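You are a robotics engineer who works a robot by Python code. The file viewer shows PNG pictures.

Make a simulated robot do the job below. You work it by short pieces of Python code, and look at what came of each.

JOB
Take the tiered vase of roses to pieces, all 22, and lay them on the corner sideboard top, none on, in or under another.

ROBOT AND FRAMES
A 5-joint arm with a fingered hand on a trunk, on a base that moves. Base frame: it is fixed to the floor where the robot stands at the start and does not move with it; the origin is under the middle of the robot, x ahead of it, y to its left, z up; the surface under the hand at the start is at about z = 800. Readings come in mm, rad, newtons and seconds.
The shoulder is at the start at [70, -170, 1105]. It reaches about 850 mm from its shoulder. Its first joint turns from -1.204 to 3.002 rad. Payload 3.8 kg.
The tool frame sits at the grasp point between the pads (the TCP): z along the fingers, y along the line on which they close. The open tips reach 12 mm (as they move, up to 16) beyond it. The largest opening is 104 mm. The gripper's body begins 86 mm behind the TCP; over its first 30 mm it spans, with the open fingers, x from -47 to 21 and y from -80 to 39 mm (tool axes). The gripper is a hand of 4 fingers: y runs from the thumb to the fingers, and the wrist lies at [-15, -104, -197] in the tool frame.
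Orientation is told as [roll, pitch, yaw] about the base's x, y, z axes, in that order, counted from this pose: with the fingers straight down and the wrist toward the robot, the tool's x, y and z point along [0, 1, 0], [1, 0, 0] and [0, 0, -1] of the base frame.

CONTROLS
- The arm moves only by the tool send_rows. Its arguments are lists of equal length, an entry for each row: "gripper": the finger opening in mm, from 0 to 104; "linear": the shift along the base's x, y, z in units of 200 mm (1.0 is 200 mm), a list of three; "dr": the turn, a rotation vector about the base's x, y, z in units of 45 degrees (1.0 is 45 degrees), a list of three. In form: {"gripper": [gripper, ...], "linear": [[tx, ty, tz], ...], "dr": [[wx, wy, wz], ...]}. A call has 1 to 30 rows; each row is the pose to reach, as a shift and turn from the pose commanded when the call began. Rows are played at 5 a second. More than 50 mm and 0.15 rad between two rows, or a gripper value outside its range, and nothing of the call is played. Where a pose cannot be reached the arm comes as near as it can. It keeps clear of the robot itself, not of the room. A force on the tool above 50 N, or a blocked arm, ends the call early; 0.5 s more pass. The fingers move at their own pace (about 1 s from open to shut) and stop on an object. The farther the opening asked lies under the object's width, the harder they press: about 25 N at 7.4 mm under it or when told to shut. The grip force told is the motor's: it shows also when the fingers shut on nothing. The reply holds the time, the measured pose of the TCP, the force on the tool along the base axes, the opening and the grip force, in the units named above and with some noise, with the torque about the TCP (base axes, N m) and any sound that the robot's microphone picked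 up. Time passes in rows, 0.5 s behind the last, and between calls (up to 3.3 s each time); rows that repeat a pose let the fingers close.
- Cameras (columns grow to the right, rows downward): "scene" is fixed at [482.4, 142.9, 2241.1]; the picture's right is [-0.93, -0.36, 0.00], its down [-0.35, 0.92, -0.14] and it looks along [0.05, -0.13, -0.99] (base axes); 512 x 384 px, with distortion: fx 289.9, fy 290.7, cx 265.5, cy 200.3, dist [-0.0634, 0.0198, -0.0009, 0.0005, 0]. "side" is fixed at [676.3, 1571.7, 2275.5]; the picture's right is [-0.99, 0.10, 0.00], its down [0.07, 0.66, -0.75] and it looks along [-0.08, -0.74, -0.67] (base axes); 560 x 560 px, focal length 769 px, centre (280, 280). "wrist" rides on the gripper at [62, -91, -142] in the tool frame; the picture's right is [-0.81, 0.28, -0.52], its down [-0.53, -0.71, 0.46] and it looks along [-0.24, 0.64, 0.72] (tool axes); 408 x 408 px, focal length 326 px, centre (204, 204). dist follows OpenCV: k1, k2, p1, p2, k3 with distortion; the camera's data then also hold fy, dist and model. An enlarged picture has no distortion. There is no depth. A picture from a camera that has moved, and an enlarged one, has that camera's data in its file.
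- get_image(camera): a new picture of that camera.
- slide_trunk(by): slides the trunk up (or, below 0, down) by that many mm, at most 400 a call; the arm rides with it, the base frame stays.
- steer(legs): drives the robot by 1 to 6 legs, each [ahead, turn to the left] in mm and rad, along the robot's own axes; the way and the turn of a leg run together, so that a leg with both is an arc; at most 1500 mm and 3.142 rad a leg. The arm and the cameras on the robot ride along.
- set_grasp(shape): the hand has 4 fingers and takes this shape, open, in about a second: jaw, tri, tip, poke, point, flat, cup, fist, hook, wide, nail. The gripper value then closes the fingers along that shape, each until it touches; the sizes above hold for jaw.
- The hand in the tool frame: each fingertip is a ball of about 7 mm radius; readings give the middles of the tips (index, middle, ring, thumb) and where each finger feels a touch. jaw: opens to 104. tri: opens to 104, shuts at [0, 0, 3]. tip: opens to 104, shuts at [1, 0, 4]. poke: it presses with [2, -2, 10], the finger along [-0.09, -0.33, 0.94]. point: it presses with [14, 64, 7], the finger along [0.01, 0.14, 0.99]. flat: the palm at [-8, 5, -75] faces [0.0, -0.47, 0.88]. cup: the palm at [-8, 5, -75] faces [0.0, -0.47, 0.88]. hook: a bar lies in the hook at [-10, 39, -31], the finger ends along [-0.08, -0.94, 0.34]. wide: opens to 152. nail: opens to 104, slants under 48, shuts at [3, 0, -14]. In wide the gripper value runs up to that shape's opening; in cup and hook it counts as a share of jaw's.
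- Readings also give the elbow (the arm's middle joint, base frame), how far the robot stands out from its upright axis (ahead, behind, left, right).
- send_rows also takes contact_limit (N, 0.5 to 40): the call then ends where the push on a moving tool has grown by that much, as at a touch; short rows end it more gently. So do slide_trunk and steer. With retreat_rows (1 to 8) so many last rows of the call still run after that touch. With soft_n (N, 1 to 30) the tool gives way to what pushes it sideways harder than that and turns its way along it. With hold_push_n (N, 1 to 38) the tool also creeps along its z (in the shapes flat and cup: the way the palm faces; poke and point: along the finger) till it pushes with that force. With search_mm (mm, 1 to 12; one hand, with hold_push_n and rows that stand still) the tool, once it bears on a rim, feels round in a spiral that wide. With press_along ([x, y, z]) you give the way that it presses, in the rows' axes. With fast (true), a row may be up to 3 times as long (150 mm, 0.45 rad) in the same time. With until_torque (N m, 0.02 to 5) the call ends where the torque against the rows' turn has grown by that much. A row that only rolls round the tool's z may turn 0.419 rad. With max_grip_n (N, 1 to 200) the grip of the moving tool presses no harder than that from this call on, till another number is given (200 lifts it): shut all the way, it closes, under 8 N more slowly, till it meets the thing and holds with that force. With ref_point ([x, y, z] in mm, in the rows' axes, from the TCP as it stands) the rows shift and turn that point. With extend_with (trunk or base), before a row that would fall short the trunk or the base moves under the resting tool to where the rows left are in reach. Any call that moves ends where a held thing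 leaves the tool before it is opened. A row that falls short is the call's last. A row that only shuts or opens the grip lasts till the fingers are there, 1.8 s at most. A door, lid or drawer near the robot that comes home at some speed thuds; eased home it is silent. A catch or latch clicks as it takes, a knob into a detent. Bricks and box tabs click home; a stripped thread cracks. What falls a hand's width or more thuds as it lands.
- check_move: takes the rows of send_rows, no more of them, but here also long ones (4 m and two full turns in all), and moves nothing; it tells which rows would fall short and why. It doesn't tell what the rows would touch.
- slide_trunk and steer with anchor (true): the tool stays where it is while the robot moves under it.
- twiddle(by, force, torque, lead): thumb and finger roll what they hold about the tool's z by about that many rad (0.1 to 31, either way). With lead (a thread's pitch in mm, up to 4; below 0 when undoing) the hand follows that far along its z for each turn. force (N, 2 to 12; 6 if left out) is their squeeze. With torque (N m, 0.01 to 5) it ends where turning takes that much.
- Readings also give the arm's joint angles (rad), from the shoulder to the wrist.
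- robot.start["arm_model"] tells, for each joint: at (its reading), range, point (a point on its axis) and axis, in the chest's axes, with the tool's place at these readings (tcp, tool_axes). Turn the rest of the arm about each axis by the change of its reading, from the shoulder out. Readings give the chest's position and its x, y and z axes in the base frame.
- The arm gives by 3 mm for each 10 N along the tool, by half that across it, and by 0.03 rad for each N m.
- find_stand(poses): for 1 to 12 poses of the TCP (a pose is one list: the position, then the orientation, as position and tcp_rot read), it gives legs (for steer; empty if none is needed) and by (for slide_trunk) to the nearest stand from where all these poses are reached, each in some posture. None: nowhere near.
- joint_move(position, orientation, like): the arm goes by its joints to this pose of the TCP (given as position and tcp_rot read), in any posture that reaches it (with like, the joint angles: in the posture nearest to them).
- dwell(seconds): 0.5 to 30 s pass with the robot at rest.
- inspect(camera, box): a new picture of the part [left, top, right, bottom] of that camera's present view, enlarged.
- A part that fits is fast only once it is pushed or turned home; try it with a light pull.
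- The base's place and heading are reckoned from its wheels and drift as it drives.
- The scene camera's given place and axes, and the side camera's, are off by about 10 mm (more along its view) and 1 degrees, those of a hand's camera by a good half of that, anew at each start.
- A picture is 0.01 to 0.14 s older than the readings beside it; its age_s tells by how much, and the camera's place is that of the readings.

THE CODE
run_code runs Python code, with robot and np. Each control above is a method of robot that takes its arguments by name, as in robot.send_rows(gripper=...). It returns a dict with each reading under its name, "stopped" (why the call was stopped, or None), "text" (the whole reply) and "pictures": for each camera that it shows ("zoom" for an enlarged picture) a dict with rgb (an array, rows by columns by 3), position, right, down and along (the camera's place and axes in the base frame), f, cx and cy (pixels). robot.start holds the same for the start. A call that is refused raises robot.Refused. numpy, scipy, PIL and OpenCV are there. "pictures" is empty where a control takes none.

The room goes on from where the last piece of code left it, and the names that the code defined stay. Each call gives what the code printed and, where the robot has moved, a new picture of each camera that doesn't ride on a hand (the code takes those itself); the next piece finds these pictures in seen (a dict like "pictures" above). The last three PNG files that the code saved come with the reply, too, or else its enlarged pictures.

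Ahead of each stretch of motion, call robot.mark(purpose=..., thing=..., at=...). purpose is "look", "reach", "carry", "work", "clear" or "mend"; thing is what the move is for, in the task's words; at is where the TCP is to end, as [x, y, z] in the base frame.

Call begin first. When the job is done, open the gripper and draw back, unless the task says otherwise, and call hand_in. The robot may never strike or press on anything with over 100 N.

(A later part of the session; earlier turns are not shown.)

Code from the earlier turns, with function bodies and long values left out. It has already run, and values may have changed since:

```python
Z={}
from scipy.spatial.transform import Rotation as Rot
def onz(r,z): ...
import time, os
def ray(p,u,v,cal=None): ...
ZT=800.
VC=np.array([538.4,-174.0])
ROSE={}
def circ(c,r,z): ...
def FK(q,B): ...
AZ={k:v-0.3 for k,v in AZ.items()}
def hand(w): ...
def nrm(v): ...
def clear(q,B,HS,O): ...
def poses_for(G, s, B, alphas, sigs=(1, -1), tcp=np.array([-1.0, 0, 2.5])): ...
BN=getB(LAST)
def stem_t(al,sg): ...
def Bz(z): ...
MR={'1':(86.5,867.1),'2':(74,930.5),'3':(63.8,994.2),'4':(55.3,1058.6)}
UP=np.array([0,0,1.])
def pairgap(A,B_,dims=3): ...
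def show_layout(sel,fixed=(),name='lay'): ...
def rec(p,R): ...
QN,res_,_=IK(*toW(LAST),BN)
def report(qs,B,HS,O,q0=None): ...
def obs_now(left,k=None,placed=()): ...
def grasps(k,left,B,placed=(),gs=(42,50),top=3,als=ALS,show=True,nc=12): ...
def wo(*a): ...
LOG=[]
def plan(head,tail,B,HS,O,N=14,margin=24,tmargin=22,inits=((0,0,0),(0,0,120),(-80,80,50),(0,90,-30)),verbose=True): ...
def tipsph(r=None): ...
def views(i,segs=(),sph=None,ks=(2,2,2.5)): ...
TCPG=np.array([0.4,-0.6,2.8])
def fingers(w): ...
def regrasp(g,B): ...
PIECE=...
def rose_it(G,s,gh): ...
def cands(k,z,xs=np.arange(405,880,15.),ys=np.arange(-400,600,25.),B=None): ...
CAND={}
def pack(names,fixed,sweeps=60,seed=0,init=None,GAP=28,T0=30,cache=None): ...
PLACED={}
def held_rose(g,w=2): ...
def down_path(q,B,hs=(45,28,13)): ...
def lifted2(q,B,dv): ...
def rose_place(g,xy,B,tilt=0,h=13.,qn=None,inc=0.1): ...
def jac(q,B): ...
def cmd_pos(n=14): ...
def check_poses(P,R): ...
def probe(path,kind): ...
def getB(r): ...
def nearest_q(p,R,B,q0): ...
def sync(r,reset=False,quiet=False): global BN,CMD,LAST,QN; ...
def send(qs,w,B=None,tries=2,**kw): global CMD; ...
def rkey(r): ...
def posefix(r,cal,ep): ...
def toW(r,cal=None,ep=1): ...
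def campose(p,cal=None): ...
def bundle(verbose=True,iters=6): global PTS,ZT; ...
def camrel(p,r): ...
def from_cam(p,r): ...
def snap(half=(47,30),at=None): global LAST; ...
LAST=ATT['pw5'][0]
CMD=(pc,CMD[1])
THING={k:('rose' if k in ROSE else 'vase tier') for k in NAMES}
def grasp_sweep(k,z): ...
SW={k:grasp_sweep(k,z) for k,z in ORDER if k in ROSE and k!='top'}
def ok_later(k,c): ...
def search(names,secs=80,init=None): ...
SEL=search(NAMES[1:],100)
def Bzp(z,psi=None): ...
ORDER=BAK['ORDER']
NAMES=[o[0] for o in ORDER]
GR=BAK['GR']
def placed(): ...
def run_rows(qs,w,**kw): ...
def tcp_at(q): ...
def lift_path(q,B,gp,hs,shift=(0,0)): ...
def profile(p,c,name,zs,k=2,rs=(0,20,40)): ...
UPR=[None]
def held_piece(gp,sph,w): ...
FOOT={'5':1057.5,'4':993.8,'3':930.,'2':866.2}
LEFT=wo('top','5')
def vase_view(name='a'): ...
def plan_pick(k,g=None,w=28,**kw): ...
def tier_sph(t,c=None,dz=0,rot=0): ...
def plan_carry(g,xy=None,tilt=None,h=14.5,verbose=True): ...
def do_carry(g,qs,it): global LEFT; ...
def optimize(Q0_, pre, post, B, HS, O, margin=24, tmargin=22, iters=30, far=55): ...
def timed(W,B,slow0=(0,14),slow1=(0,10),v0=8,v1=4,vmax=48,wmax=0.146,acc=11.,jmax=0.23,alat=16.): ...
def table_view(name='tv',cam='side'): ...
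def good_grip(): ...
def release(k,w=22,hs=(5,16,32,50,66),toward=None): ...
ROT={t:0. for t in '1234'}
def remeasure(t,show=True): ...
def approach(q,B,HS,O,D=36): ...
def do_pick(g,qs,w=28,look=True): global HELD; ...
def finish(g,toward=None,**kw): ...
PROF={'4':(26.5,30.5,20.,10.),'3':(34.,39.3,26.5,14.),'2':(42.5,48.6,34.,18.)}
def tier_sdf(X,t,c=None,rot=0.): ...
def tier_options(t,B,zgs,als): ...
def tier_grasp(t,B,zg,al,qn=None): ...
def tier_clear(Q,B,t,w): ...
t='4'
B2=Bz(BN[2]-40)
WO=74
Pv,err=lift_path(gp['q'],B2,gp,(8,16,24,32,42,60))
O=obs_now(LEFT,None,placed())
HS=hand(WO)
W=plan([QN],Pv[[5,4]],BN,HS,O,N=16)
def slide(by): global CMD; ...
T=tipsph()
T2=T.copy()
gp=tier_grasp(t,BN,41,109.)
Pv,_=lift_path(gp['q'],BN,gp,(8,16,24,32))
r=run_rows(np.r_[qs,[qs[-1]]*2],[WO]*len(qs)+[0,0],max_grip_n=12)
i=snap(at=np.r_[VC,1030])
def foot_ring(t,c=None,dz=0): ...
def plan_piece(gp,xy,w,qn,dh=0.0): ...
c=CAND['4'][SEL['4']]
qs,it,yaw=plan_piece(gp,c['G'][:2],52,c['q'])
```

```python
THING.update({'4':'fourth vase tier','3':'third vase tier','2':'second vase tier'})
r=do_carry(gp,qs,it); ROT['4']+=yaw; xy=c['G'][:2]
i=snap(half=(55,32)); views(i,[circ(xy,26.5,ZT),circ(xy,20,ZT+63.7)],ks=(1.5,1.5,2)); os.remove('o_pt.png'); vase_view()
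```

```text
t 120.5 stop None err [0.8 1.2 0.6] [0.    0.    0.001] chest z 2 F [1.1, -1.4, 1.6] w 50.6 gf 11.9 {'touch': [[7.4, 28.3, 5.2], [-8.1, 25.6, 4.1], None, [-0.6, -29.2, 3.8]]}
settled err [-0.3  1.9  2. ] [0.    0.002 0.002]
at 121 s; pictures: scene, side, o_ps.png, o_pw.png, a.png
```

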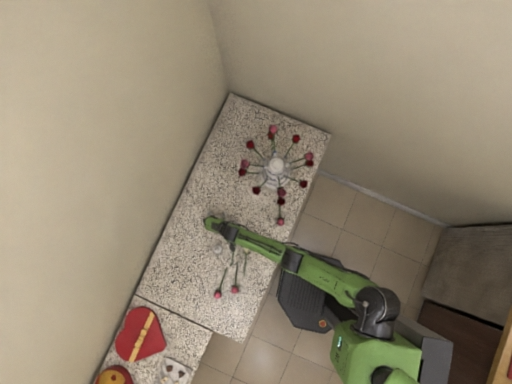

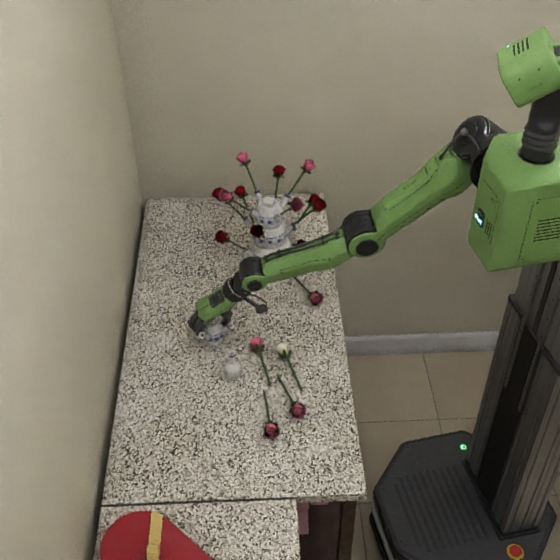

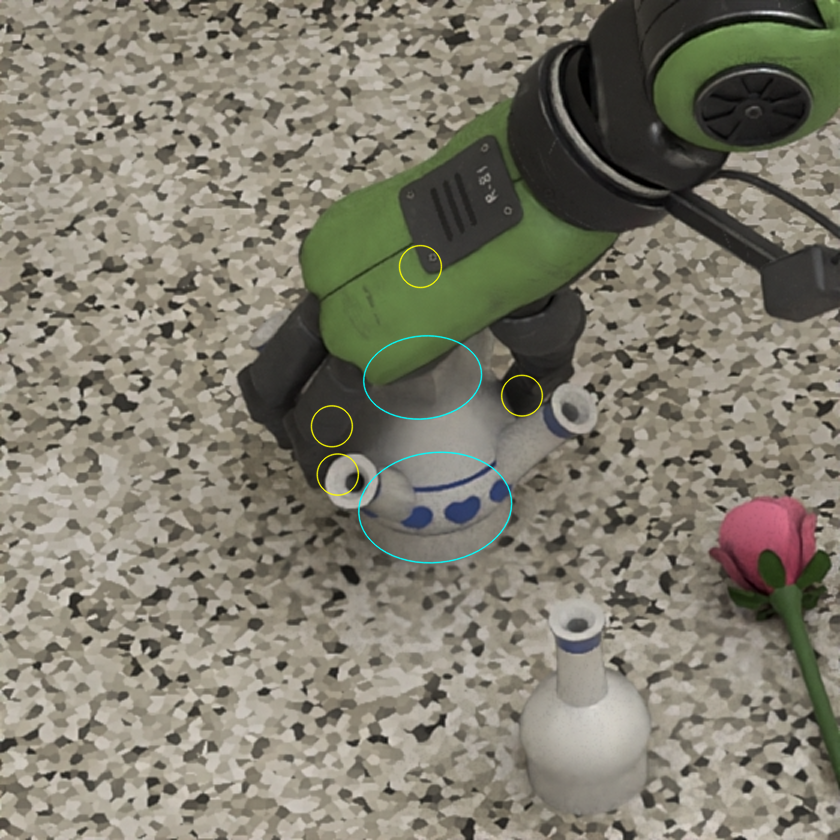

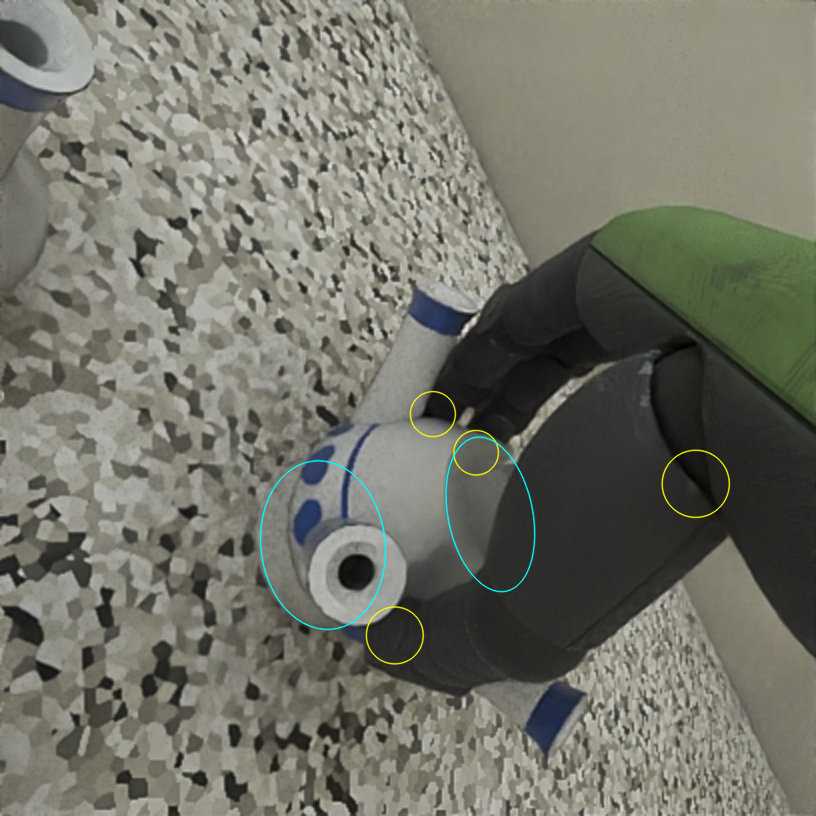

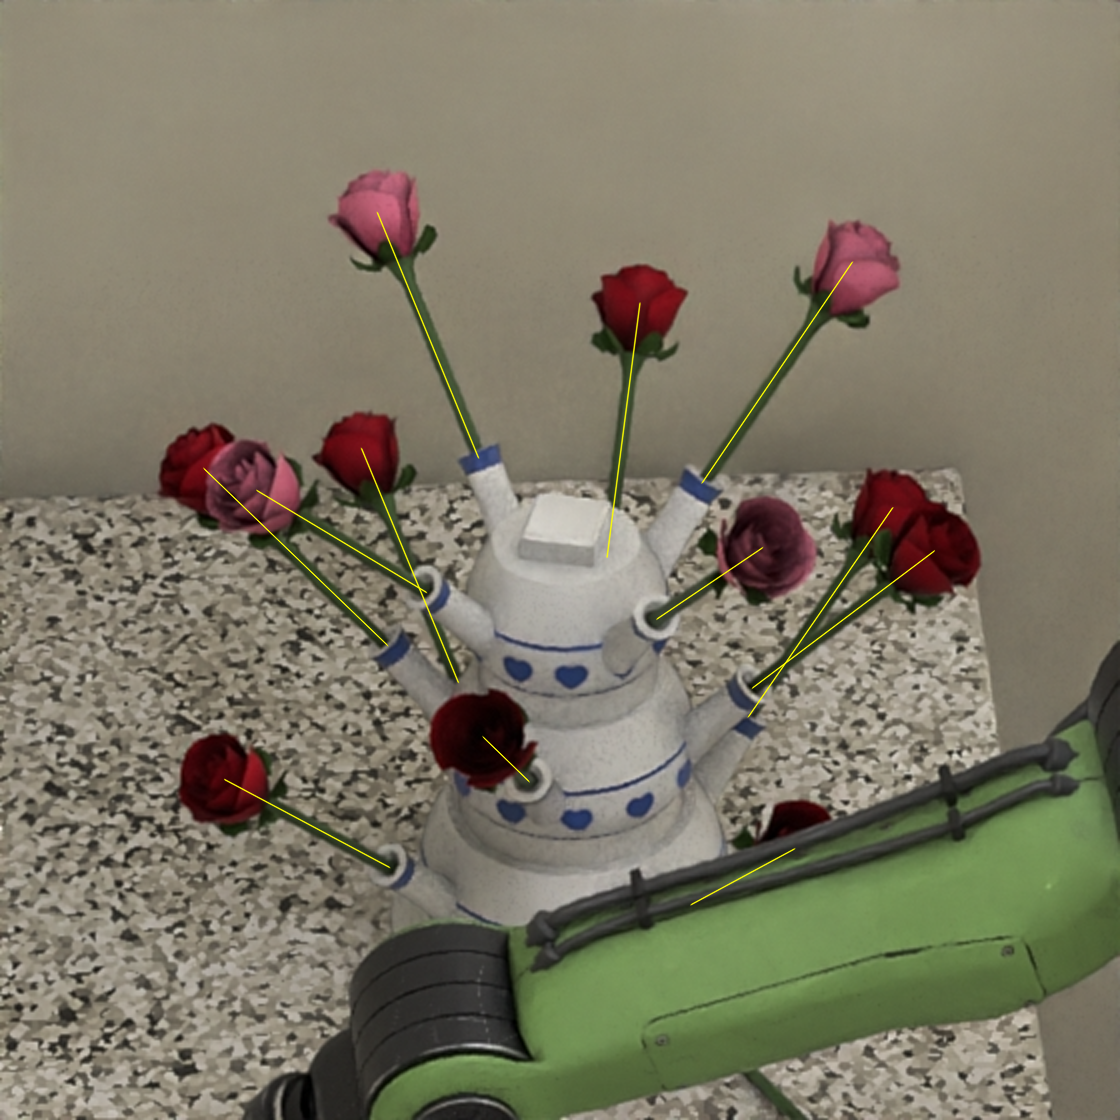

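```python
def release_piece(gp,w,hs=(6,18,34,50,62)):
    P=lift_path(QN,BN,gp,hs)[0]; print('release clear',clear(P,BN,hand(w),obs_now(LEFT,None,[v for j,v in PLACED.items() if j!=gp['k']])).round())
    qs=np.r_[[QN,QN],P]; robot.mark(purpose='clear',thing=THING[gp['k']],at=tcp_at(qs[-1])); return send(qs,w)
r=release_piece(gp,74)
remeasure('3',False)
def fix_rose(k,head,end):
    h=onz(ray(Z['tv'],head[0]/2,head[1]/2),ZT+18); e=onz(ray(Z['tv'],end[0]/2,end[1]/2),ZT+3); print(k,(h-PLACED[k][0,:3]).round(),(e-PLACED[k][-1,:3]).round()); PLACED[k]=rose_it(h,nrm(h-e),0)
fix_rose('4f',(667,821),(637,660)); fix_rose('4d',(846,295),(752,202)); fix_rose('top',(713,497),(785,661))
for k,z in ORDER:
    if k in LEFT and k in ROSE: G=grasps(k,NAMES[NAMES.index(k):],Bz(z),placed(),top=2,nc=16); GR[k]=G[0]
```

```text
release clear [36. 48. 64. 80. 92.]
t 123.7 stop None err [-1.9 -0.7  1.2] [-0.004  0.001  0.003] chest z 2 F [0.3, -0.4, -0.6] w 72.2 gf 0.0 {}
tier 3 turn -0.6 shift [0. 0.] {'3a': (13, np.float64(-0.0)), '3c': (24, np.float64(0.0)), '3g': (21, np.float64(0.0)), '3e': (19, np.float64(0.0))}
4f [-7. -1. -3.] [ 2. -6. -5.]
4d [-3. -3. -2.] [ 6.  0. -4.]
top [ 5. -1.  1.] [-1. -1. -0.]
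1390 3a sc-2 al5+ g42 own18 c26/31/20 err1.1 sw0.07 q[ 0.37  0.83  1.11 -1.39  2.59]
1390 3a sc-2 al0- g42 own15 c17/28/16 err1.4 sw0.07 q[ 0.5   0.78  0.99 -1.11 -0.59]
1390 3c sc2 al15- g42 own5 c26/39/22 err1.5 sw0.09 q[ 0.67  0.84  0.76 -1.79  0.62]
1390 3g sc1 al25+ g42 own16 c24/36/21 err1.0 sw0.08 q[ 0.18  0.8   1.49 -1.19  1.59]
1390 3g sc2 al30+ g42 own15 c27/41/20 err1.0 sw0.08 q[ 0.25  0.77  1.45 -1.27  1.48]
1390 3e sc-3 al5+ g50 own11 c25/34/20 err1.7 sw0.10 q[-0.34  1.07  0.99  1.01  1.76]
1390 3e sc-1 al10+ g42 own18 c26/35/25 err1.9 sw0.10 q[-0.38  1.12  1.04  0.91  1.72]
1290 2b sc-10 al0- g42 own15 c26/39/23 err1.3 sw0.07 q[ 0.38  0.91  1.17 -1.42 -0.01]
1290 2b sc-10 al0- g50 own12 c33/47/22 err1.1 sw0.07 q[ 0.41  0.92  1.15 -1.43 -0.03]
1290 2h sc-4 al0+ g50 own11 c26/36/21 err1.0 sw0.10 q[ 0.28  0.86  1.31 -1.14  2.2 ]
1290 2h sc-3 al5+ g42 own18 c26/34/26 err1.2 sw0.09 q[ 0.33  0.84  1.29 -1.23  2.11]
1290 2d sc0 al10- g50 own7 c33/42/20 err1.7 sw0.07 q[-0.16  0.9   0.51  1.79 -1.14]
1290 2d sc3 al15- g42 own5 c26/39/23 err1.8 sw0.08 q[-0.23  0.93  0.59  1.69 -1.1 ]
1290 2f sc4 al-10+ g50 own11 c19/29/18 err0.8 sw0.12 q[-0.37  1.21  1.32  0.41  2.22]
1290 2f sc7 al-10+ g42 own18 c15/23/21 err1.1 sw0.11 q[-0.36  1.18  1.29  0.43  2.2 ]
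1210 1a sc-8 al0- g42 own15 c26/39/23 err1.6 sw0.08 q[ 0.63  0.81  0.94 -1.17 -0.7 ]
1210 1a sc-7 al0- g50 own12 c33/47/22 err1.5 sw0.09 q[ 0.66  0.81  0.91 -1.16 -0.72]
1210 1c sc-0 al5- g42 own11 c26/39/24 err5.3 sw0.11 q[ 0.25  0.97  1.41 -1.88  0.6 ]
1210 1c sc0 al15- g42 own5 c28/39/22 err0.7 sw0.07 q[ 0.78  0.91  0.69 -1.92  0.54]
1210 1g sc0 al20+ g42 own17 c26/34/23 err1.2 sw0.09 q[ 0.23  0.83  1.58 -1.24  1.63]
1210 1g sc1 al25+ g42 own16 c26/39/21 err1.1 sw0.09 q[ 0.29  0.8   1.54 -1.32  1.52]
1210 1e sc3 al-5+ g42 own18 c18/27/24 err1.8 sw0.10 q[-0.34  1.14  0.99  1.16  1.92]
1210 1e sc5 al-10+ g50 own11 c19/28/23 err1.6 sw0.10 q[-0.28  1.09  0.95  1.24  1.96]
at 124 s; pictures: scene, side, 368_zoom.png, 369_zoom.png, 370_zoom.png
```

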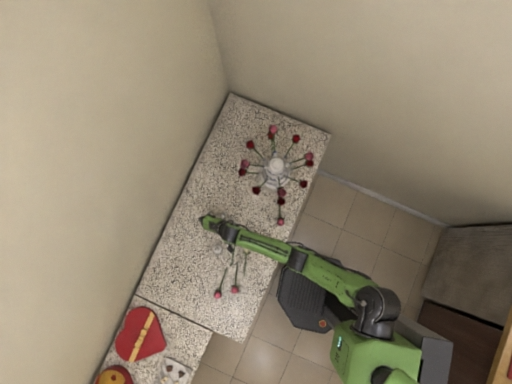

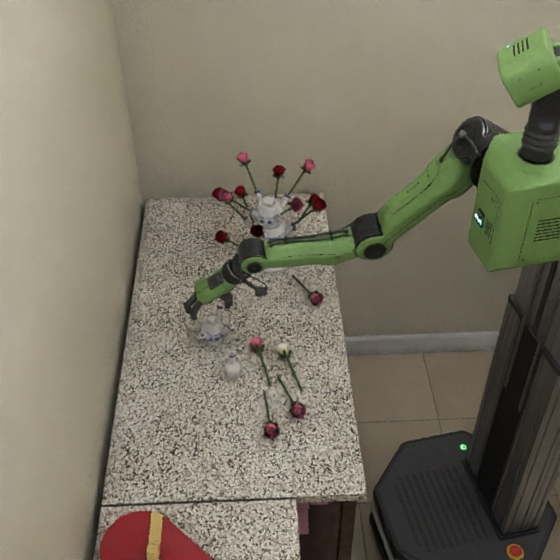

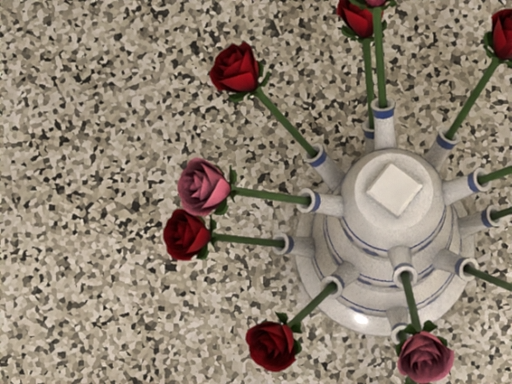

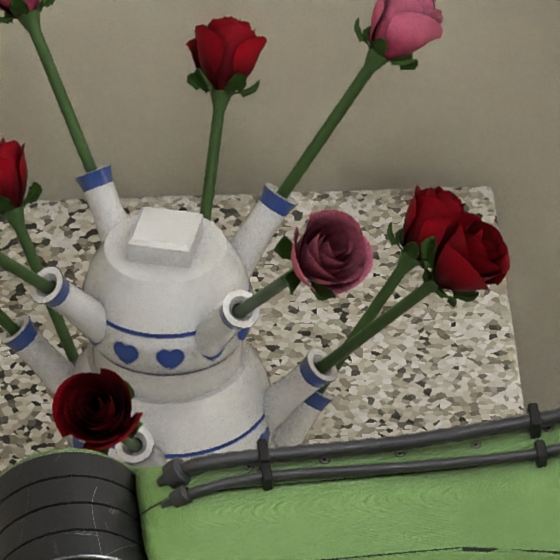

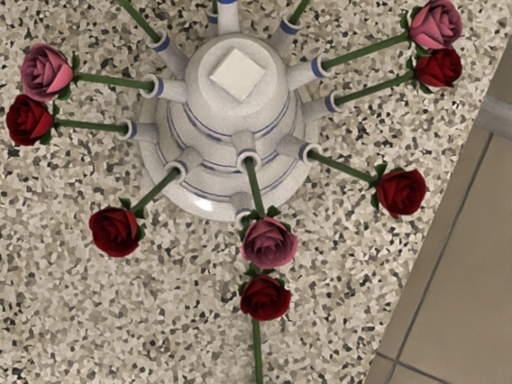

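```python
def tier_sdf(X,t,c=None,rot=0.):
    c=VC if c is None else c; rf,rb,rt,pg=PROF[t]; z=X[...,2]-FOOT[t]; d=X[...,:2]-c; r=np.linalg.norm(d,axis=-1)
    zs=np.array([0,9,14.5,26,37,46,56,63.7]); rs=np.array([rf,rf,rb-1.8,rb,rb-1,rb-0.26*(rb-rt),rb-0.58*(rb-rt),rt])
    zz=np.linspace(0,63.7,64); P=np.r_[np.c_[np.interp(zz,zs,rs),zz],np.c_[np.linspace(0,rt,20),np.full(20,63.7)]]
    db=np.sqrt((r[...,None]-P[:,0])**2+(z[...,None]-P[:,1])**2).min(-1)*np.where((r<np.interp(z,zs,rs))&(z<63.7)&(z>0),-1,1)
    a=np.radians(AZ['h'])+rot; u=d@np.array([np.cos(a),np.sin(a)]); v=d@np.array([-np.sin(a),np.cos(a)])
    qv=np.stack([np.abs(u)-pg,np.abs(v)-pg,np.abs(z-68.7)-5],-1); dp=np.linalg.norm(np.maximum(qv,0),axis=-1)+np.minimum(qv.max(-1),0)
    ds=1e9; a=np.radians(AZ['h' if t in '42' else 'g'])+rot
    for j in range(4):
        er=np.array([np.cos(a+j*np.pi/2),np.sin(a+j*np.pi/2),0]); m=np.r_[c,MR[t][1]]+er*MR[t][0]; s=er*0.66+[0,0,0.75]
        tt=np.clip((X-m)@s,-45,-3); ds=np.minimum(ds,np.linalg.norm(X-m-tt[...,None]*s,axis=-1)-8.7)
    return db,dp,ds
PROF['3']=(34.,39.3,26.5,15.); PROF['2']=(42.5,48.6,34.,20.)
L0=LEFT; LEFT=NAMES[NAMES.index('3'):]; tier_options('3',Bz(1390),(38,42),np.arange(70,101,3.))
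LEFT=NAMES[NAMES.index('2'):]; tier_options('2',Bz(1290),(40,44),np.arange(97,125,3.)); LEFT=L0
G=grasps('3a',LEFT,BN,placed(),gs=(46,50),als=np.radians([0,5,10.]),top=6); GR['3a']=[d for d in G if d['sg']<0][0]
```

```text
3 1390 zg 38 al 70.0 yaw -117.0 body/peg/spout [ 0 14 -2  2 14  0] others 28.0 [ 0.26  0.75  1.29 -1.6   2.07]
3 1390 zg 38 al 73.0 yaw -118.0 body/peg/spout [ 0 12 -1  2 12  2] others 29.0 [ 0.3   0.74  1.25 -1.63  2.02]
3 1390 zg 38 al 76.0 yaw -117.0 body/peg/spout [ 0 11  1  2 11  4] others 28.0 [ 0.34  0.74  1.2  -1.65  1.96]
3 1390 zg 38 al 79.0 yaw -116.0 body/peg/spout [0 9 4 1 9 6] others 28.0 [ 0.38  0.73  1.16 -1.66  1.89]
3 1390 zg 38 al 82.0 yaw -114.0 body/peg/spout [0 8 6 1 8 7] others 27.0 [ 0.41  0.73  1.13 -1.66  1.82]
3 1390 zg 38 al 85.0 yaw -111.0 body/peg/spout [0 6 7 1 6 7] others 27.0 [ 0.43  0.73  1.1  -1.66  1.73]
3 1390 zg 38 al 88.0 yaw -107.0 body/peg/spout [0 5 7 1 5 7] others 27.0 [ 0.44  0.73  1.08 -1.65  1.63]
3 1390 zg 38 al 91.0 yaw -102.0 body/peg/spout [0 2 5 2 2 8] others 26.0 [ 0.45  0.73  1.07 -1.63  1.53]
3 1390 zg 38 al 94.0 yaw -96.0 body/peg/spout [ 0 -1  0  3 -1  2] others 27.0 [ 0.45  0.73  1.08 -1.61  1.41]
3 1390 zg 42 al 70.0 yaw -118.0 body/peg/spout [ 1 14 -1  4 14  1] others 32.0 [ 0.27  0.75  1.3  -1.62  2.07]
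3 1390 zg 42 al 73.0 yaw -118.0 body/peg/spout [ 1 12  0  4 12  2] others 32.0 [ 0.31  0.74  1.25 -1.65  2.02]
3 1390 zg 42 al 76.0 yaw -118.0 body/peg/spout [ 2 11  2  4 11  4] others 32.0 [ 0.35  0.74  1.21 -1.67  1.96]
3 1390 zg 42 al 79.0 yaw -117.0 body/peg/spout [2 9 4 4 9 6] others 31.0 [ 0.39  0.73  1.16 -1.68  1.9 ]
3 1390 zg 42 al 82.0 yaw -115.0 body/peg/spout [1 8 5 4 8 9] others 31.0 [ 0.41  0.73  1.13 -1.68  1.82]
3 1390 zg 42 al 85.0 yaw -112.0 body/peg/spout [ 2  7  7  4  7 10] others 31.0 [ 0.43  0.73  1.1  -1.68  1.74]
3 1390 zg 42 al 88.0 yaw -107.0 body/peg/spout [ 2  6 10  5  6 10] others 31.0 [ 0.45  0.73  1.09 -1.67  1.64]
3 1390 zg 42 al 91.0 yaw -102.0 body/peg/spout [2 3 6 6 3 9] others 30.0 [ 0.45  0.73  1.08 -1.65  1.53]
3 1390 zg 42 al 94.0 yaw -96.0 body/peg/spout [1 1 1 6 1 4] others 30.0 [ 0.45  0.74  1.08 -1.63  1.41]
2 1290 zg 40 al 103.0 yaw -80.0 body/peg/spout [ 0 -2  2  3 -2  4] others 30.0 [ 0.46  0.77  1.17 -1.66  1.07]
2 1290 zg 40 al 106.0 yaw -72.0 body/peg/spout [ 0 -1  9  3 -1 11] others 29.0 [ 0.43  0.77  1.2  -1.63  0.96]
2 1290 zg 40 al 109.0 yaw -65.0 body/peg/spout [-1  0 14  3  0 14] others 28.0 [ 0.41  0.77  1.24 -1.6   0.84]
2 1290 zg 40 al 112.0 yaw -58.0 body/peg/spout [-1  0  7  3  0  7] others 26.0 [ 0.37  0.78  1.27 -1.56  0.74]
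2 1290 zg 40 al 115.0 yaw -51.0 body/peg/spout [-1 -1  1  3 -1  1] others 26.0 [ 0.34  0.78  1.31 -1.52  0.64]
2 1290 zg 44 al 103.0 yaw -80.0 body/peg/spout [1 2 2 5 2 4] others 33.0 [ 0.46  0.77  1.18 -1.68  1.07]
2 1290 zg 44 al 106.0 yaw -73.0 body/peg/spout [ 1  3  9  5  3 11] others 32.0 [ 0.44  0.77  1.2  -1.65  0.96]
2 1290 zg 44 al 109.0 yaw -65.0 body/peg/spout [ 1  4 15  5  4 17] others 31.0 [ 0.41  0.78  1.24 -1.61  0.85]
2 1290 zg 44 al 112.0 yaw -58.0 body/peg/spout [1 3 9 5 3 9] others 30.0 [ 0.38  0.78  1.28 -1.58  0.74]
2 1290 zg 44 al 115.0 yaw -51.0 body/peg/spout [1 3 3 5 3 3] others 29.0 [ 0.34  0.78  1.32 -1.54  0.64]
1389 3a sc-1 al5- g46 own10 c24/32/16 err1.5 sw0.08 q[ 0.61  0.77  0.87 -1.15 -0.61]
1389 3a sc-1 al0- g46 own13 c21/32/13 err1.3 sw0.07 q[ 0.51  0.78  0.98 -1.11 -0.6 ]
1389 3a sc-1 al10+ g46 own15 c30/35/22 err1.1 sw0.07 q[ 0.47  0.82  1.02 -1.44  2.47]
1389 3a sc-1 al0- g50 own11 c25/34/13 err1.3 sw0.08 q[ 0.52  0.78  0.97 -1.11 -0.61]
1389 3a sc-0 al5+ g50 own11 c30/33/18 err1.0 sw0.08 q[ 0.39  0.84  1.1  -1.39  2.57]
1389 3a sc0 al5+ g46 own15 c28/32/17 err1.0 sw0.07 q[ 0.38  0.83  1.11 -1.39  2.58]
at 124 s; pictures: none, as the robot has not moved
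```

```python
PIECE['3']=dict(al=85,zg=968,w=78,foot=930,R=72); PIECE['2']=dict(al=108,zg=906,w=94,foot=866,R=82)
def flat(k):
    it=PLACED[k]
    return it if k in ROSE else it[(it[:,3]<=10.01)|(it[:,3]>20)]
_placed=placed
def recand(ks):
    global SW
    SW={k:grasp_sweep(k,z) for k,z in ORDER if k in ROSE and k in LEFT}
    for k in ks:
        CAND[k]=[c for c in cands(k,dict(ORDER)[k],xs=np.arange(405,880,12.),ys=np.arange(-400,600,20.)) if ok_later(k,c) and min(pairgap(c['it'],f_,2) for f_ in placed())>8]
        if k in '32': CAND[k]=[c for c in CAND[k] if c['G'][0]>=660]
    print({k:len(CAND[k]) for k in ks})
t=time.time(); recand(LEFT); print(time.time()-t)
SEL=search(LEFT,45); show_layout(SEL,placed())
```

```text
{'3a': 128, '3c': 119, '3g': 133, '3e': 119, '3': 34, '2b': 214, '2h': 193, '2d': 215, '2f': 222, '2': 67, '1a': 363, '1c': 382, '1g': 385, '1e': 424}
17.500071048736572
[57, 80, 47, 83, 65, 92, 43, 59, 55, 83, 60, 54, 86, 52, 66, 97, 52, 57, 65, 57, 65, 49, 76, 44, 62, 43, 40] 39.80546660239863
{'3a': 24, '3e': 29, '3': 20, '3g': 29, '2': 39, '2h': 29, '1e': 74, '1c': 38, '1g': 38, '2b': 34, '2f': 29, '1a': 29, '2d': 26, '3c': 26}
at 124 s; pictures: lay.png
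```

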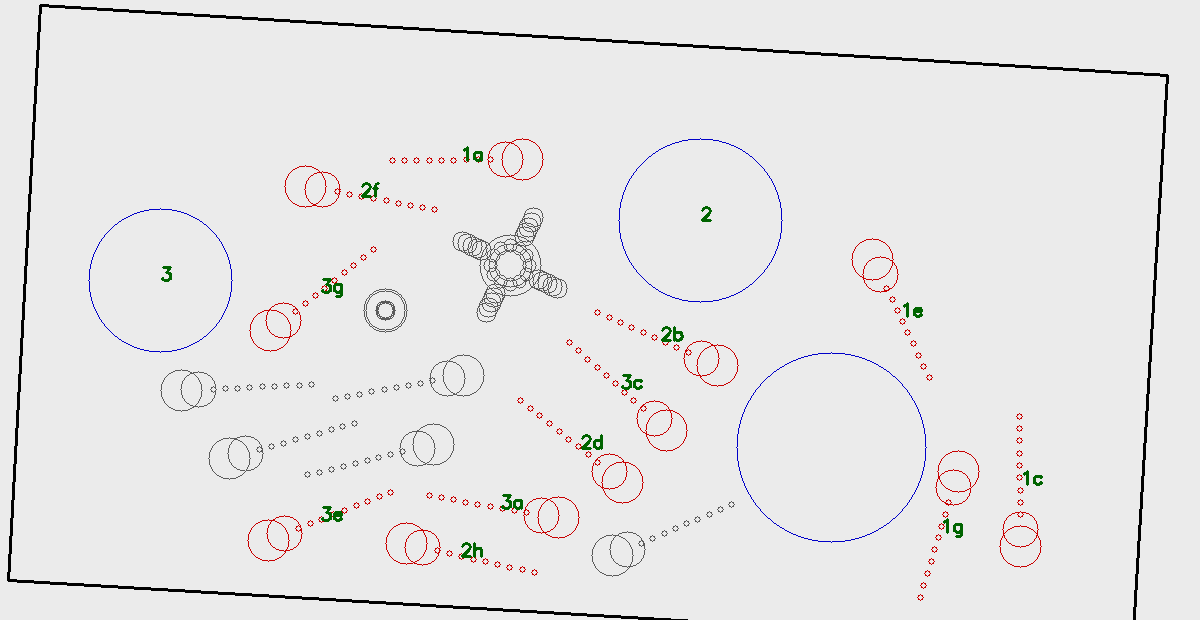

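```python
import inspect as _insp, time
g,qs=plan_pick('3a',GR['3a']); print(len(qs), np.degrees(g['al']), g['sg'])
```

```text
approach 0.0 [14. 19. 18.]
plan cost 6247 clear 16.3
rows 17 clear by row [19, 33, 61, 99, 108, 84, 59, 47, 44, 38, 35, 32, 17, 16, 18, 13, 10] table 95.9
17 5.0 -1
at 124 s; pictures: none, as the robot has not moved
```

```python
r=do_pick(g,qs,look=True)
```

```text
t 129.5 stop None err [ 0.2 -1.5 -0.8] [ 0.003 -0.001  0.001] chest z 2 F [-0.2, -1.4, 0.3] w 0.6 gf 8.0 {'mean force': [0.31, -0.08, 0.04], 'touch': [[9.5, 2.6, -2.1], None, None, [1.2, -1.9, -3.0]]}
settled err [ 0.7  0.2 -0.8] [0.002 0.001 0.   ]
at 130 s; pictures: scene, side, o_ps.png, o_pw.png
```

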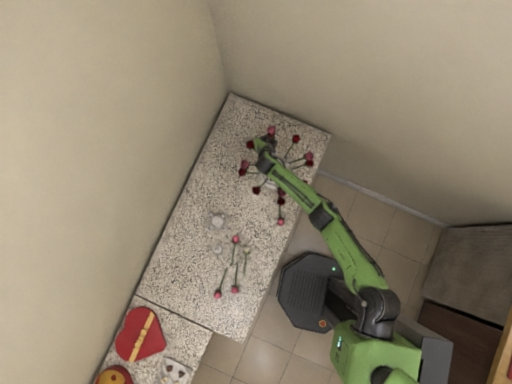

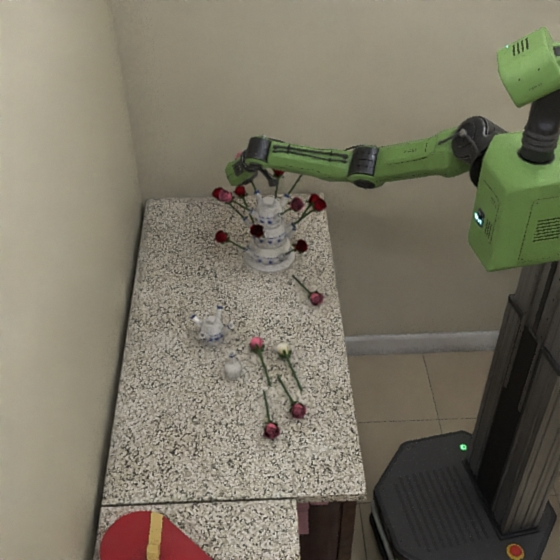

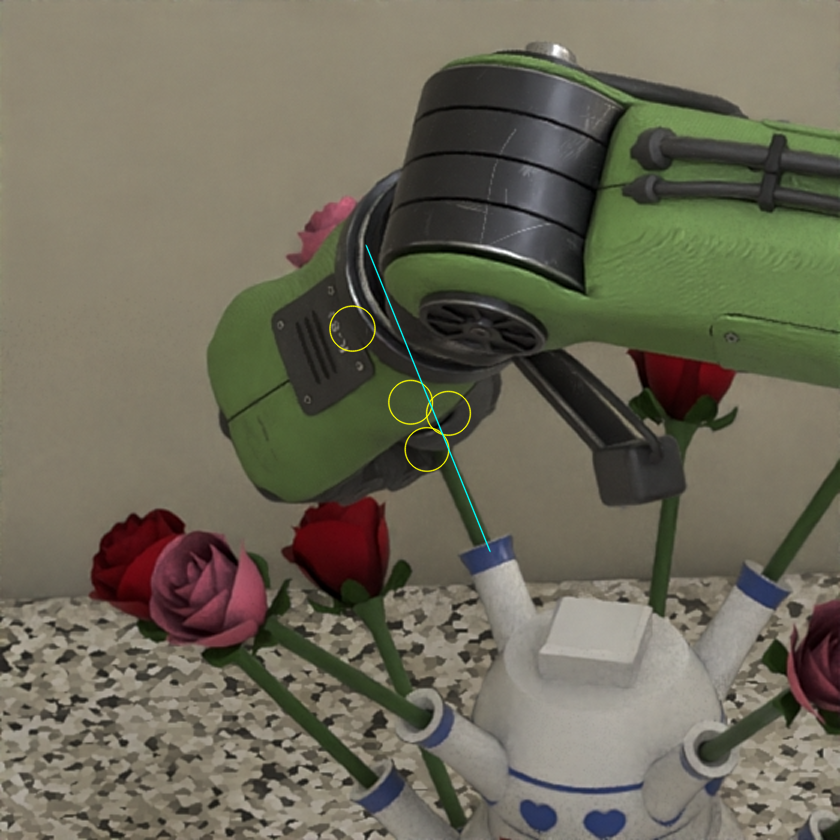

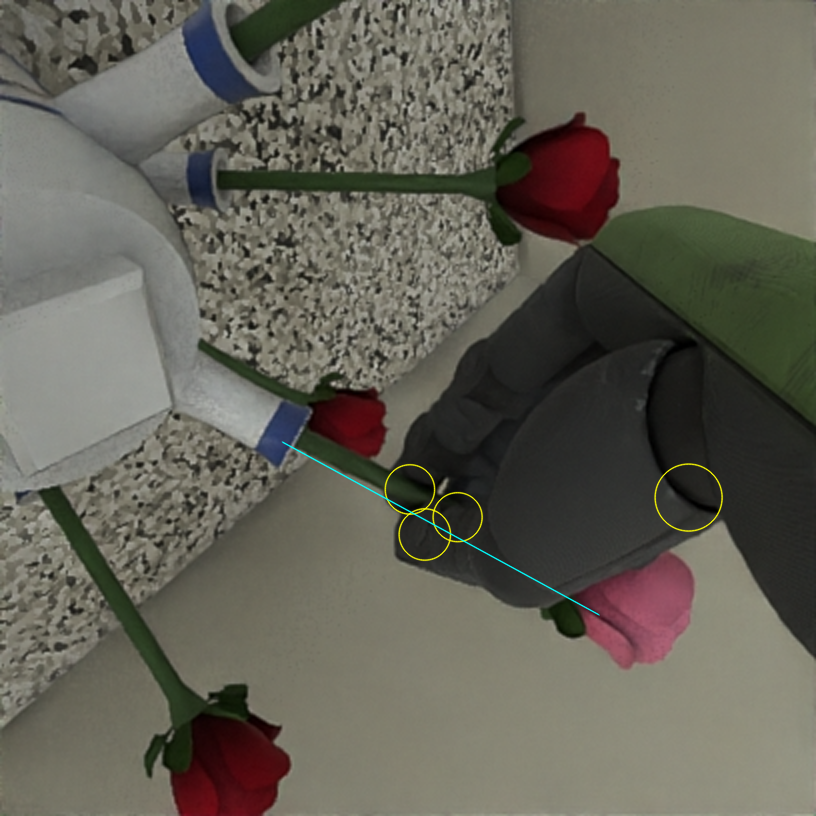

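```python
print(TCPG)
print(LAST['text'])
for r_ in LOG[-40:]:
    if r_.get('touch') and any(r_['touch']): print(round(r_['time'],1) if 'time' in r_ else '', r_['gripper_width'], r_['touch'], r_.get('fingertips'))
z=robot.inspect(camera='wrist',box=[150,190,290,330])
```

```text
[ 0.  -1.   2.8]
time: 129.5
position: [590.6, -254.7, 1027.8]
tcp_rot: [-0.872, 0.459, -0.098]
force: [-0.2, -1.4, 0.3]
mean force: [0.31, -0.08, 0.04]
torque: [-0.05, -0.01, -0.02]
gripper_width: 0.6
gripper_force: 8.0
shape: tri
fingertips: [[7.6, 5.1, 4.2], [-8.0, 3.9, 1.7], [-25.3, -6.4, -63.1], [0.1, -6.6, 1.8]]
touch: [[9.5, 2.6, -2.1], -, -, [1.2, -1.9, -3.0]]
joint angles: [0.618, 0.766, 0.0, 0.853, 0.0, -1.138, -0.614]
elbow: [309.9, 4.1, 1209.7]
joints allow a turn about the tool's z of: [0.0, 0.0]
trunk travel left (down, up): [-843.0, 97.0]
robot x, y, heading: [31.8, 380.1, 0.118]
stands out: [562.0, 272.0, 309.0, 715.0]
chest position: [29.1, 377.9, 1391.0]
chest axes: [[0.9928, 0.1195, -0.0002], [-0.1195, 0.9928, 0.0004], [0.0002, -0.0004, 1.0]]
25.3 0.6 [[8.5, 2.2, 3.3], [-9.1, 2.1, 2.7], None, [-0.5, -4.2, 2.9]] [[8.8, 6.8, 3.6], [-8.7, 7.3, 4.8], [-24.6, -7.5, -60.2], [-0.5, -9.2, 3.0]]
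26.8 0.5 [[8.3, 2.2, 4.5], [-9.2, 2.0, 2.8], None, [-0.3, -3.8, 2.7]] [[8.8, 6.8, 3.6], [-9.4, 7.2, 4.4], [-25.5, -4.1, -65.8], [-0.5, -9.2, 3.0]]
27.8 0.5 [[7.9, 1.6, 3.1], [-8.4, 2.5, 3.2], None, [-0.3, -4.0, 3.6]] [[8.8, 6.8, 3.6], [-9.4, 7.2, 4.4], [-25.5, -4.1, -65.8], [-0.5, -9.2, 3.0]]
32.2 0.8 [[8.9, 2.5, 4.3], [-10.5, 2.4, 3.6], None, [1.0, -4.5, 3.0]] [[8.8, 6.8, 3.6], [-9.7, 6.4, 3.7], [-25.5, -4.1, -65.8], [1.3, -8.7, 2.6]]
40.5 36.9 [[7.8, 19.2, 1.3], [-6.1, 18.4, 2.8], None, [-0.1, -22.9, 1.1]] [[9.3, 24.4, 4.0], [-7.9, 23.1, 4.0], [-24.6, -6.6, -59.9], [0.2, -28.1, 3.3]]
41.7 35.8 [[8.0, 19.4, 3.4], [-7.2, 18.4, 2.3], None, [-0.3, -21.5, 1.3]] [[9.3, 24.4, 4.0], [-8.5, 23.0, 4.5], [-24.7, -4.3, -66.0], [0.2, -28.1, 3.3]]
46.6 35.9 [[7.3, 19.5, 3.1], [-5.9, 18.3, 2.5], None, [-0.2, -23.3, 0.6]] [[9.3, 24.4, 4.0], [-7.3, 22.3, 3.8], [-24.7, -4.3, -66.0], [0.2, -28.1, 3.3]]
55.3 3.0 [[8.6, 1.2, 1.2], [-8.7, 0.6, 0.9], None, [0.2, -3.6, 0.7]] [[9.3, 5.5, 4.0], [-9.1, 5.3, 3.0], [-25.4, -6.3, -60.4], [0.0, -9.6, 1.7]]
60.3 2.3 [[8.9, 0.5, 0.6], [-9.0, -0.8, 2.1], None, [-0.4, -5.6, 1.3]] [[8.6, 4.1, 3.4], [-9.1, 5.3, 3.0], [-25.3, -4.7, -65.7], [0.2, -9.4, 3.0]]
69.4 1.9 [[7.9, 2.0, 4.5], [-7.9, 1.9, 2.7], None, [0.4, -4.3, 2.9]] [[7.6, 6.3, 4.2], [-8.3, 7.2, 2.6], [-25.5, -6.8, -61.9], [0.0, -9.9, 3.4]]
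74.6 1.6 [[9.1, 0.6, 3.9], [-9.8, 3.2, 3.4], None, [-1.4, -3.7, 2.4]] [[9.0, 5.0, 4.0], [-9.6, 7.7, 4.5], [-25.1, -4.1, -64.8], [-0.2, -10.9, 3.4]]
83.4 0.0 [[7.6, 1.6, -0.6], [-7.6, -0.2, 5.7], None, [-0.6, -4.9, 4.6]] [[7.9, 5.8, 5.5], [-9.4, 5.2, 3.3], [-24.9, -7.1, -56.9], [-0.3, -10.0, 4.6]]
88.9 1.3 [[9.4, 3.7, -0.5], [-7.2, 2.7, 5.4], None, [0.2, -2.9, 3.2]] [[8.5, 6.1, 4.5], [-9.4, 5.2, 3.3], [-24.8, -3.6, -65.7], [1.4, -8.4, 2.0]]
98.7 4.2 [None, None, None, [-0.3, -4.9, 3.1]] [[8.5, 7.7, 3.7], [-7.7, 7.5, 4.0], [-25.5, -6.9, -55.7], [-1.2, -12.1, 3.6]]
99.4 2.7 [[8.3, 1.9, 3.8], [-8.9, 1.9, 2.2], None, [0.6, -4.0, 2.9]] [[9.1, 7.2, 3.4], [-9.3, 6.9, 3.6], [-25.4, -6.4, -59.3], [0.6, -9.6, 3.1]]
104.1 2.5 [[7.9, 2.0, 4.1], [-7.7, 2.8, 1.6], None, [-0.4, -3.6, 2.3]] [[9.0, 6.4, 4.2], [-9.6, 6.1, 4.5], [-26.0, -3.6, -65.8], [-0.1, -10.2, 3.1]]
115.9 51.5 [[7.8, 27.8, 5.5], [-7.4, 26.3, 4.3], None, [0.1, -30.3, 4.6]] [[8.7, 33.8, 4.2], [-9.4, 30.3, 4.2], [-24.7, -5.0, -64.9], [-0.1, -34.9, 3.0]]
120.5 50.6 [[7.4, 28.3, 5.2], [-8.1, 25.6, 4.1], None, [-0.6, -29.2, 3.8]] [[8.7, 33.8, 4.2], [-9.4, 30.3, 4.2], [-24.8, -4.1, -65.3], [-0.9, -35.1, 3.0]]
129.5 0.6 [[9.5, 2.6, -2.1], None, None, [1.2, -1.9, -3.0]] [[7.6, 5.1, 4.2], [-8.0, 3.9, 1.7], [-25.3, -6.4, -63.1], [0.1, -6.6, 1.8]]
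at 130 s; pictures: 378_zoom.png
```

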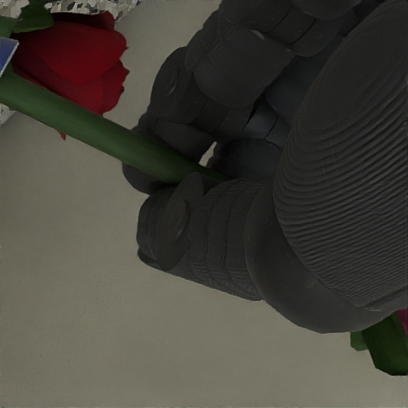

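```python
print(ROSE['3a'], ROT); print({k:v for k,v in g.items()})
vase_view()
```

```text
{'m': array([ 568.148, -228.705,  995.3  ]), 'h': array([ 602.999, -291.723, 1071.053]), 'p': array([ 567.09, -228.93,  993.73]), 's': array([ 0.308, -0.604,  0.735]), 'L': 105, 'fit': (array([ 567.977, -232.792,  993.447]), array([ 0.326, -0.586,  0.742]))} {'1': 0.0, '2': 0.0, '3': np.float64(-0.0104971046897973), '4': np.float64(1.4100152677924502)}
{'sc': np.float64(-1.419369116491172), 'q': array([ 0.613,  0.767,  0.868, -1.15 , -0.614]), 'al': np.float64(0.08726646259971647), 'sg': np.int64(-1), 'g': 46, 'c': np.float64(24.118241678156373), 'co': np.float64(10.021208954147935), 'cp': np.float64(31.94441416698698), 'ca': np.float64(16.231271952139068), 'err': np.float64(1.459881851250597), 'sw': np.float64(0.07513558899849382), 'k': '3a', 'B': array([  18.925,  373.318, 1389.156,    0.124])}
at 130 s; pictures: a.png
```

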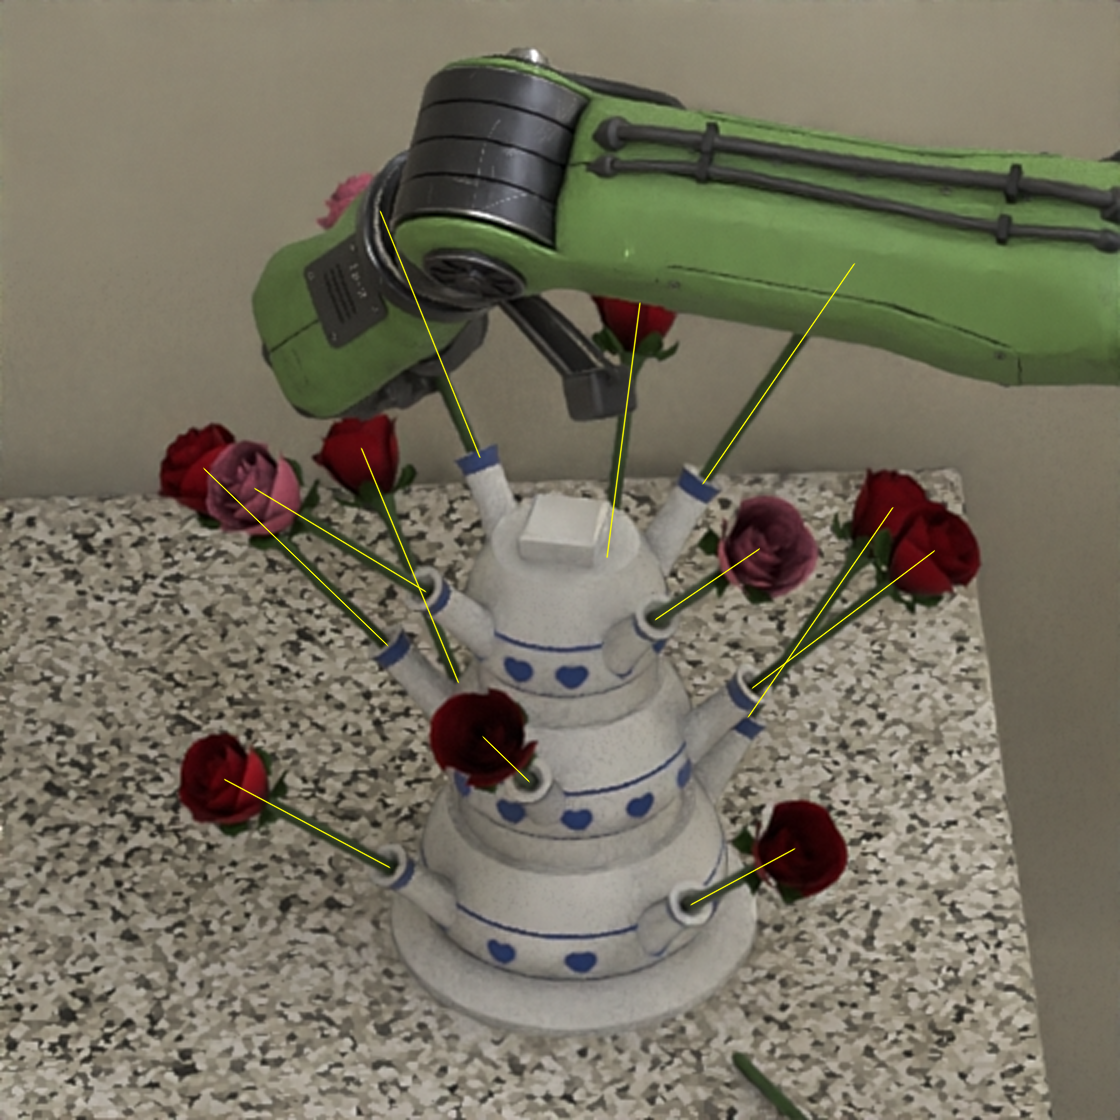

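```python
p,R=FK(QN,BN)[:2]; print(R.round(2))
q1=lifted2(QN,BN,-4*R[:,2]); p1,R1=FK(q1,BN)[:2]; print(R.T@(p1-p), Rot.from_matrix(R1@R.T).as_rotvec())
robot.mark(purpose='mend',thing=THING['3a'],at=tcp_at(q1))
r=send(np.array([QN,q1]),18)
i=snap(); r_=ROSE['3a']; views(i,[[r_['p'],r_['p']+r_['s']*105]],ks=(1.5,1.5,2))
```

```text
[[-0.28  0.89 -0.36]
 [ 0.67 -0.09 -0.74]
 [-0.69 -0.44 -0.57]]
[ 0.     0.002 -3.998] [ 0.001 -0.001  0.001]
t 131.2 stop None err [ 0.2 -0.3 -2.2] [ 0.003 -0.003  0.001] chest z 2 F [0.0, 0.0, -0.5] w 17.4 gf 0.0 {}
settled err [-0.4 -0.2 -0.5] [ 0.001  0.    -0.001]
at 131 s; pictures: scene, side, o_ps.png, o_pt.png, o_pw.png
```

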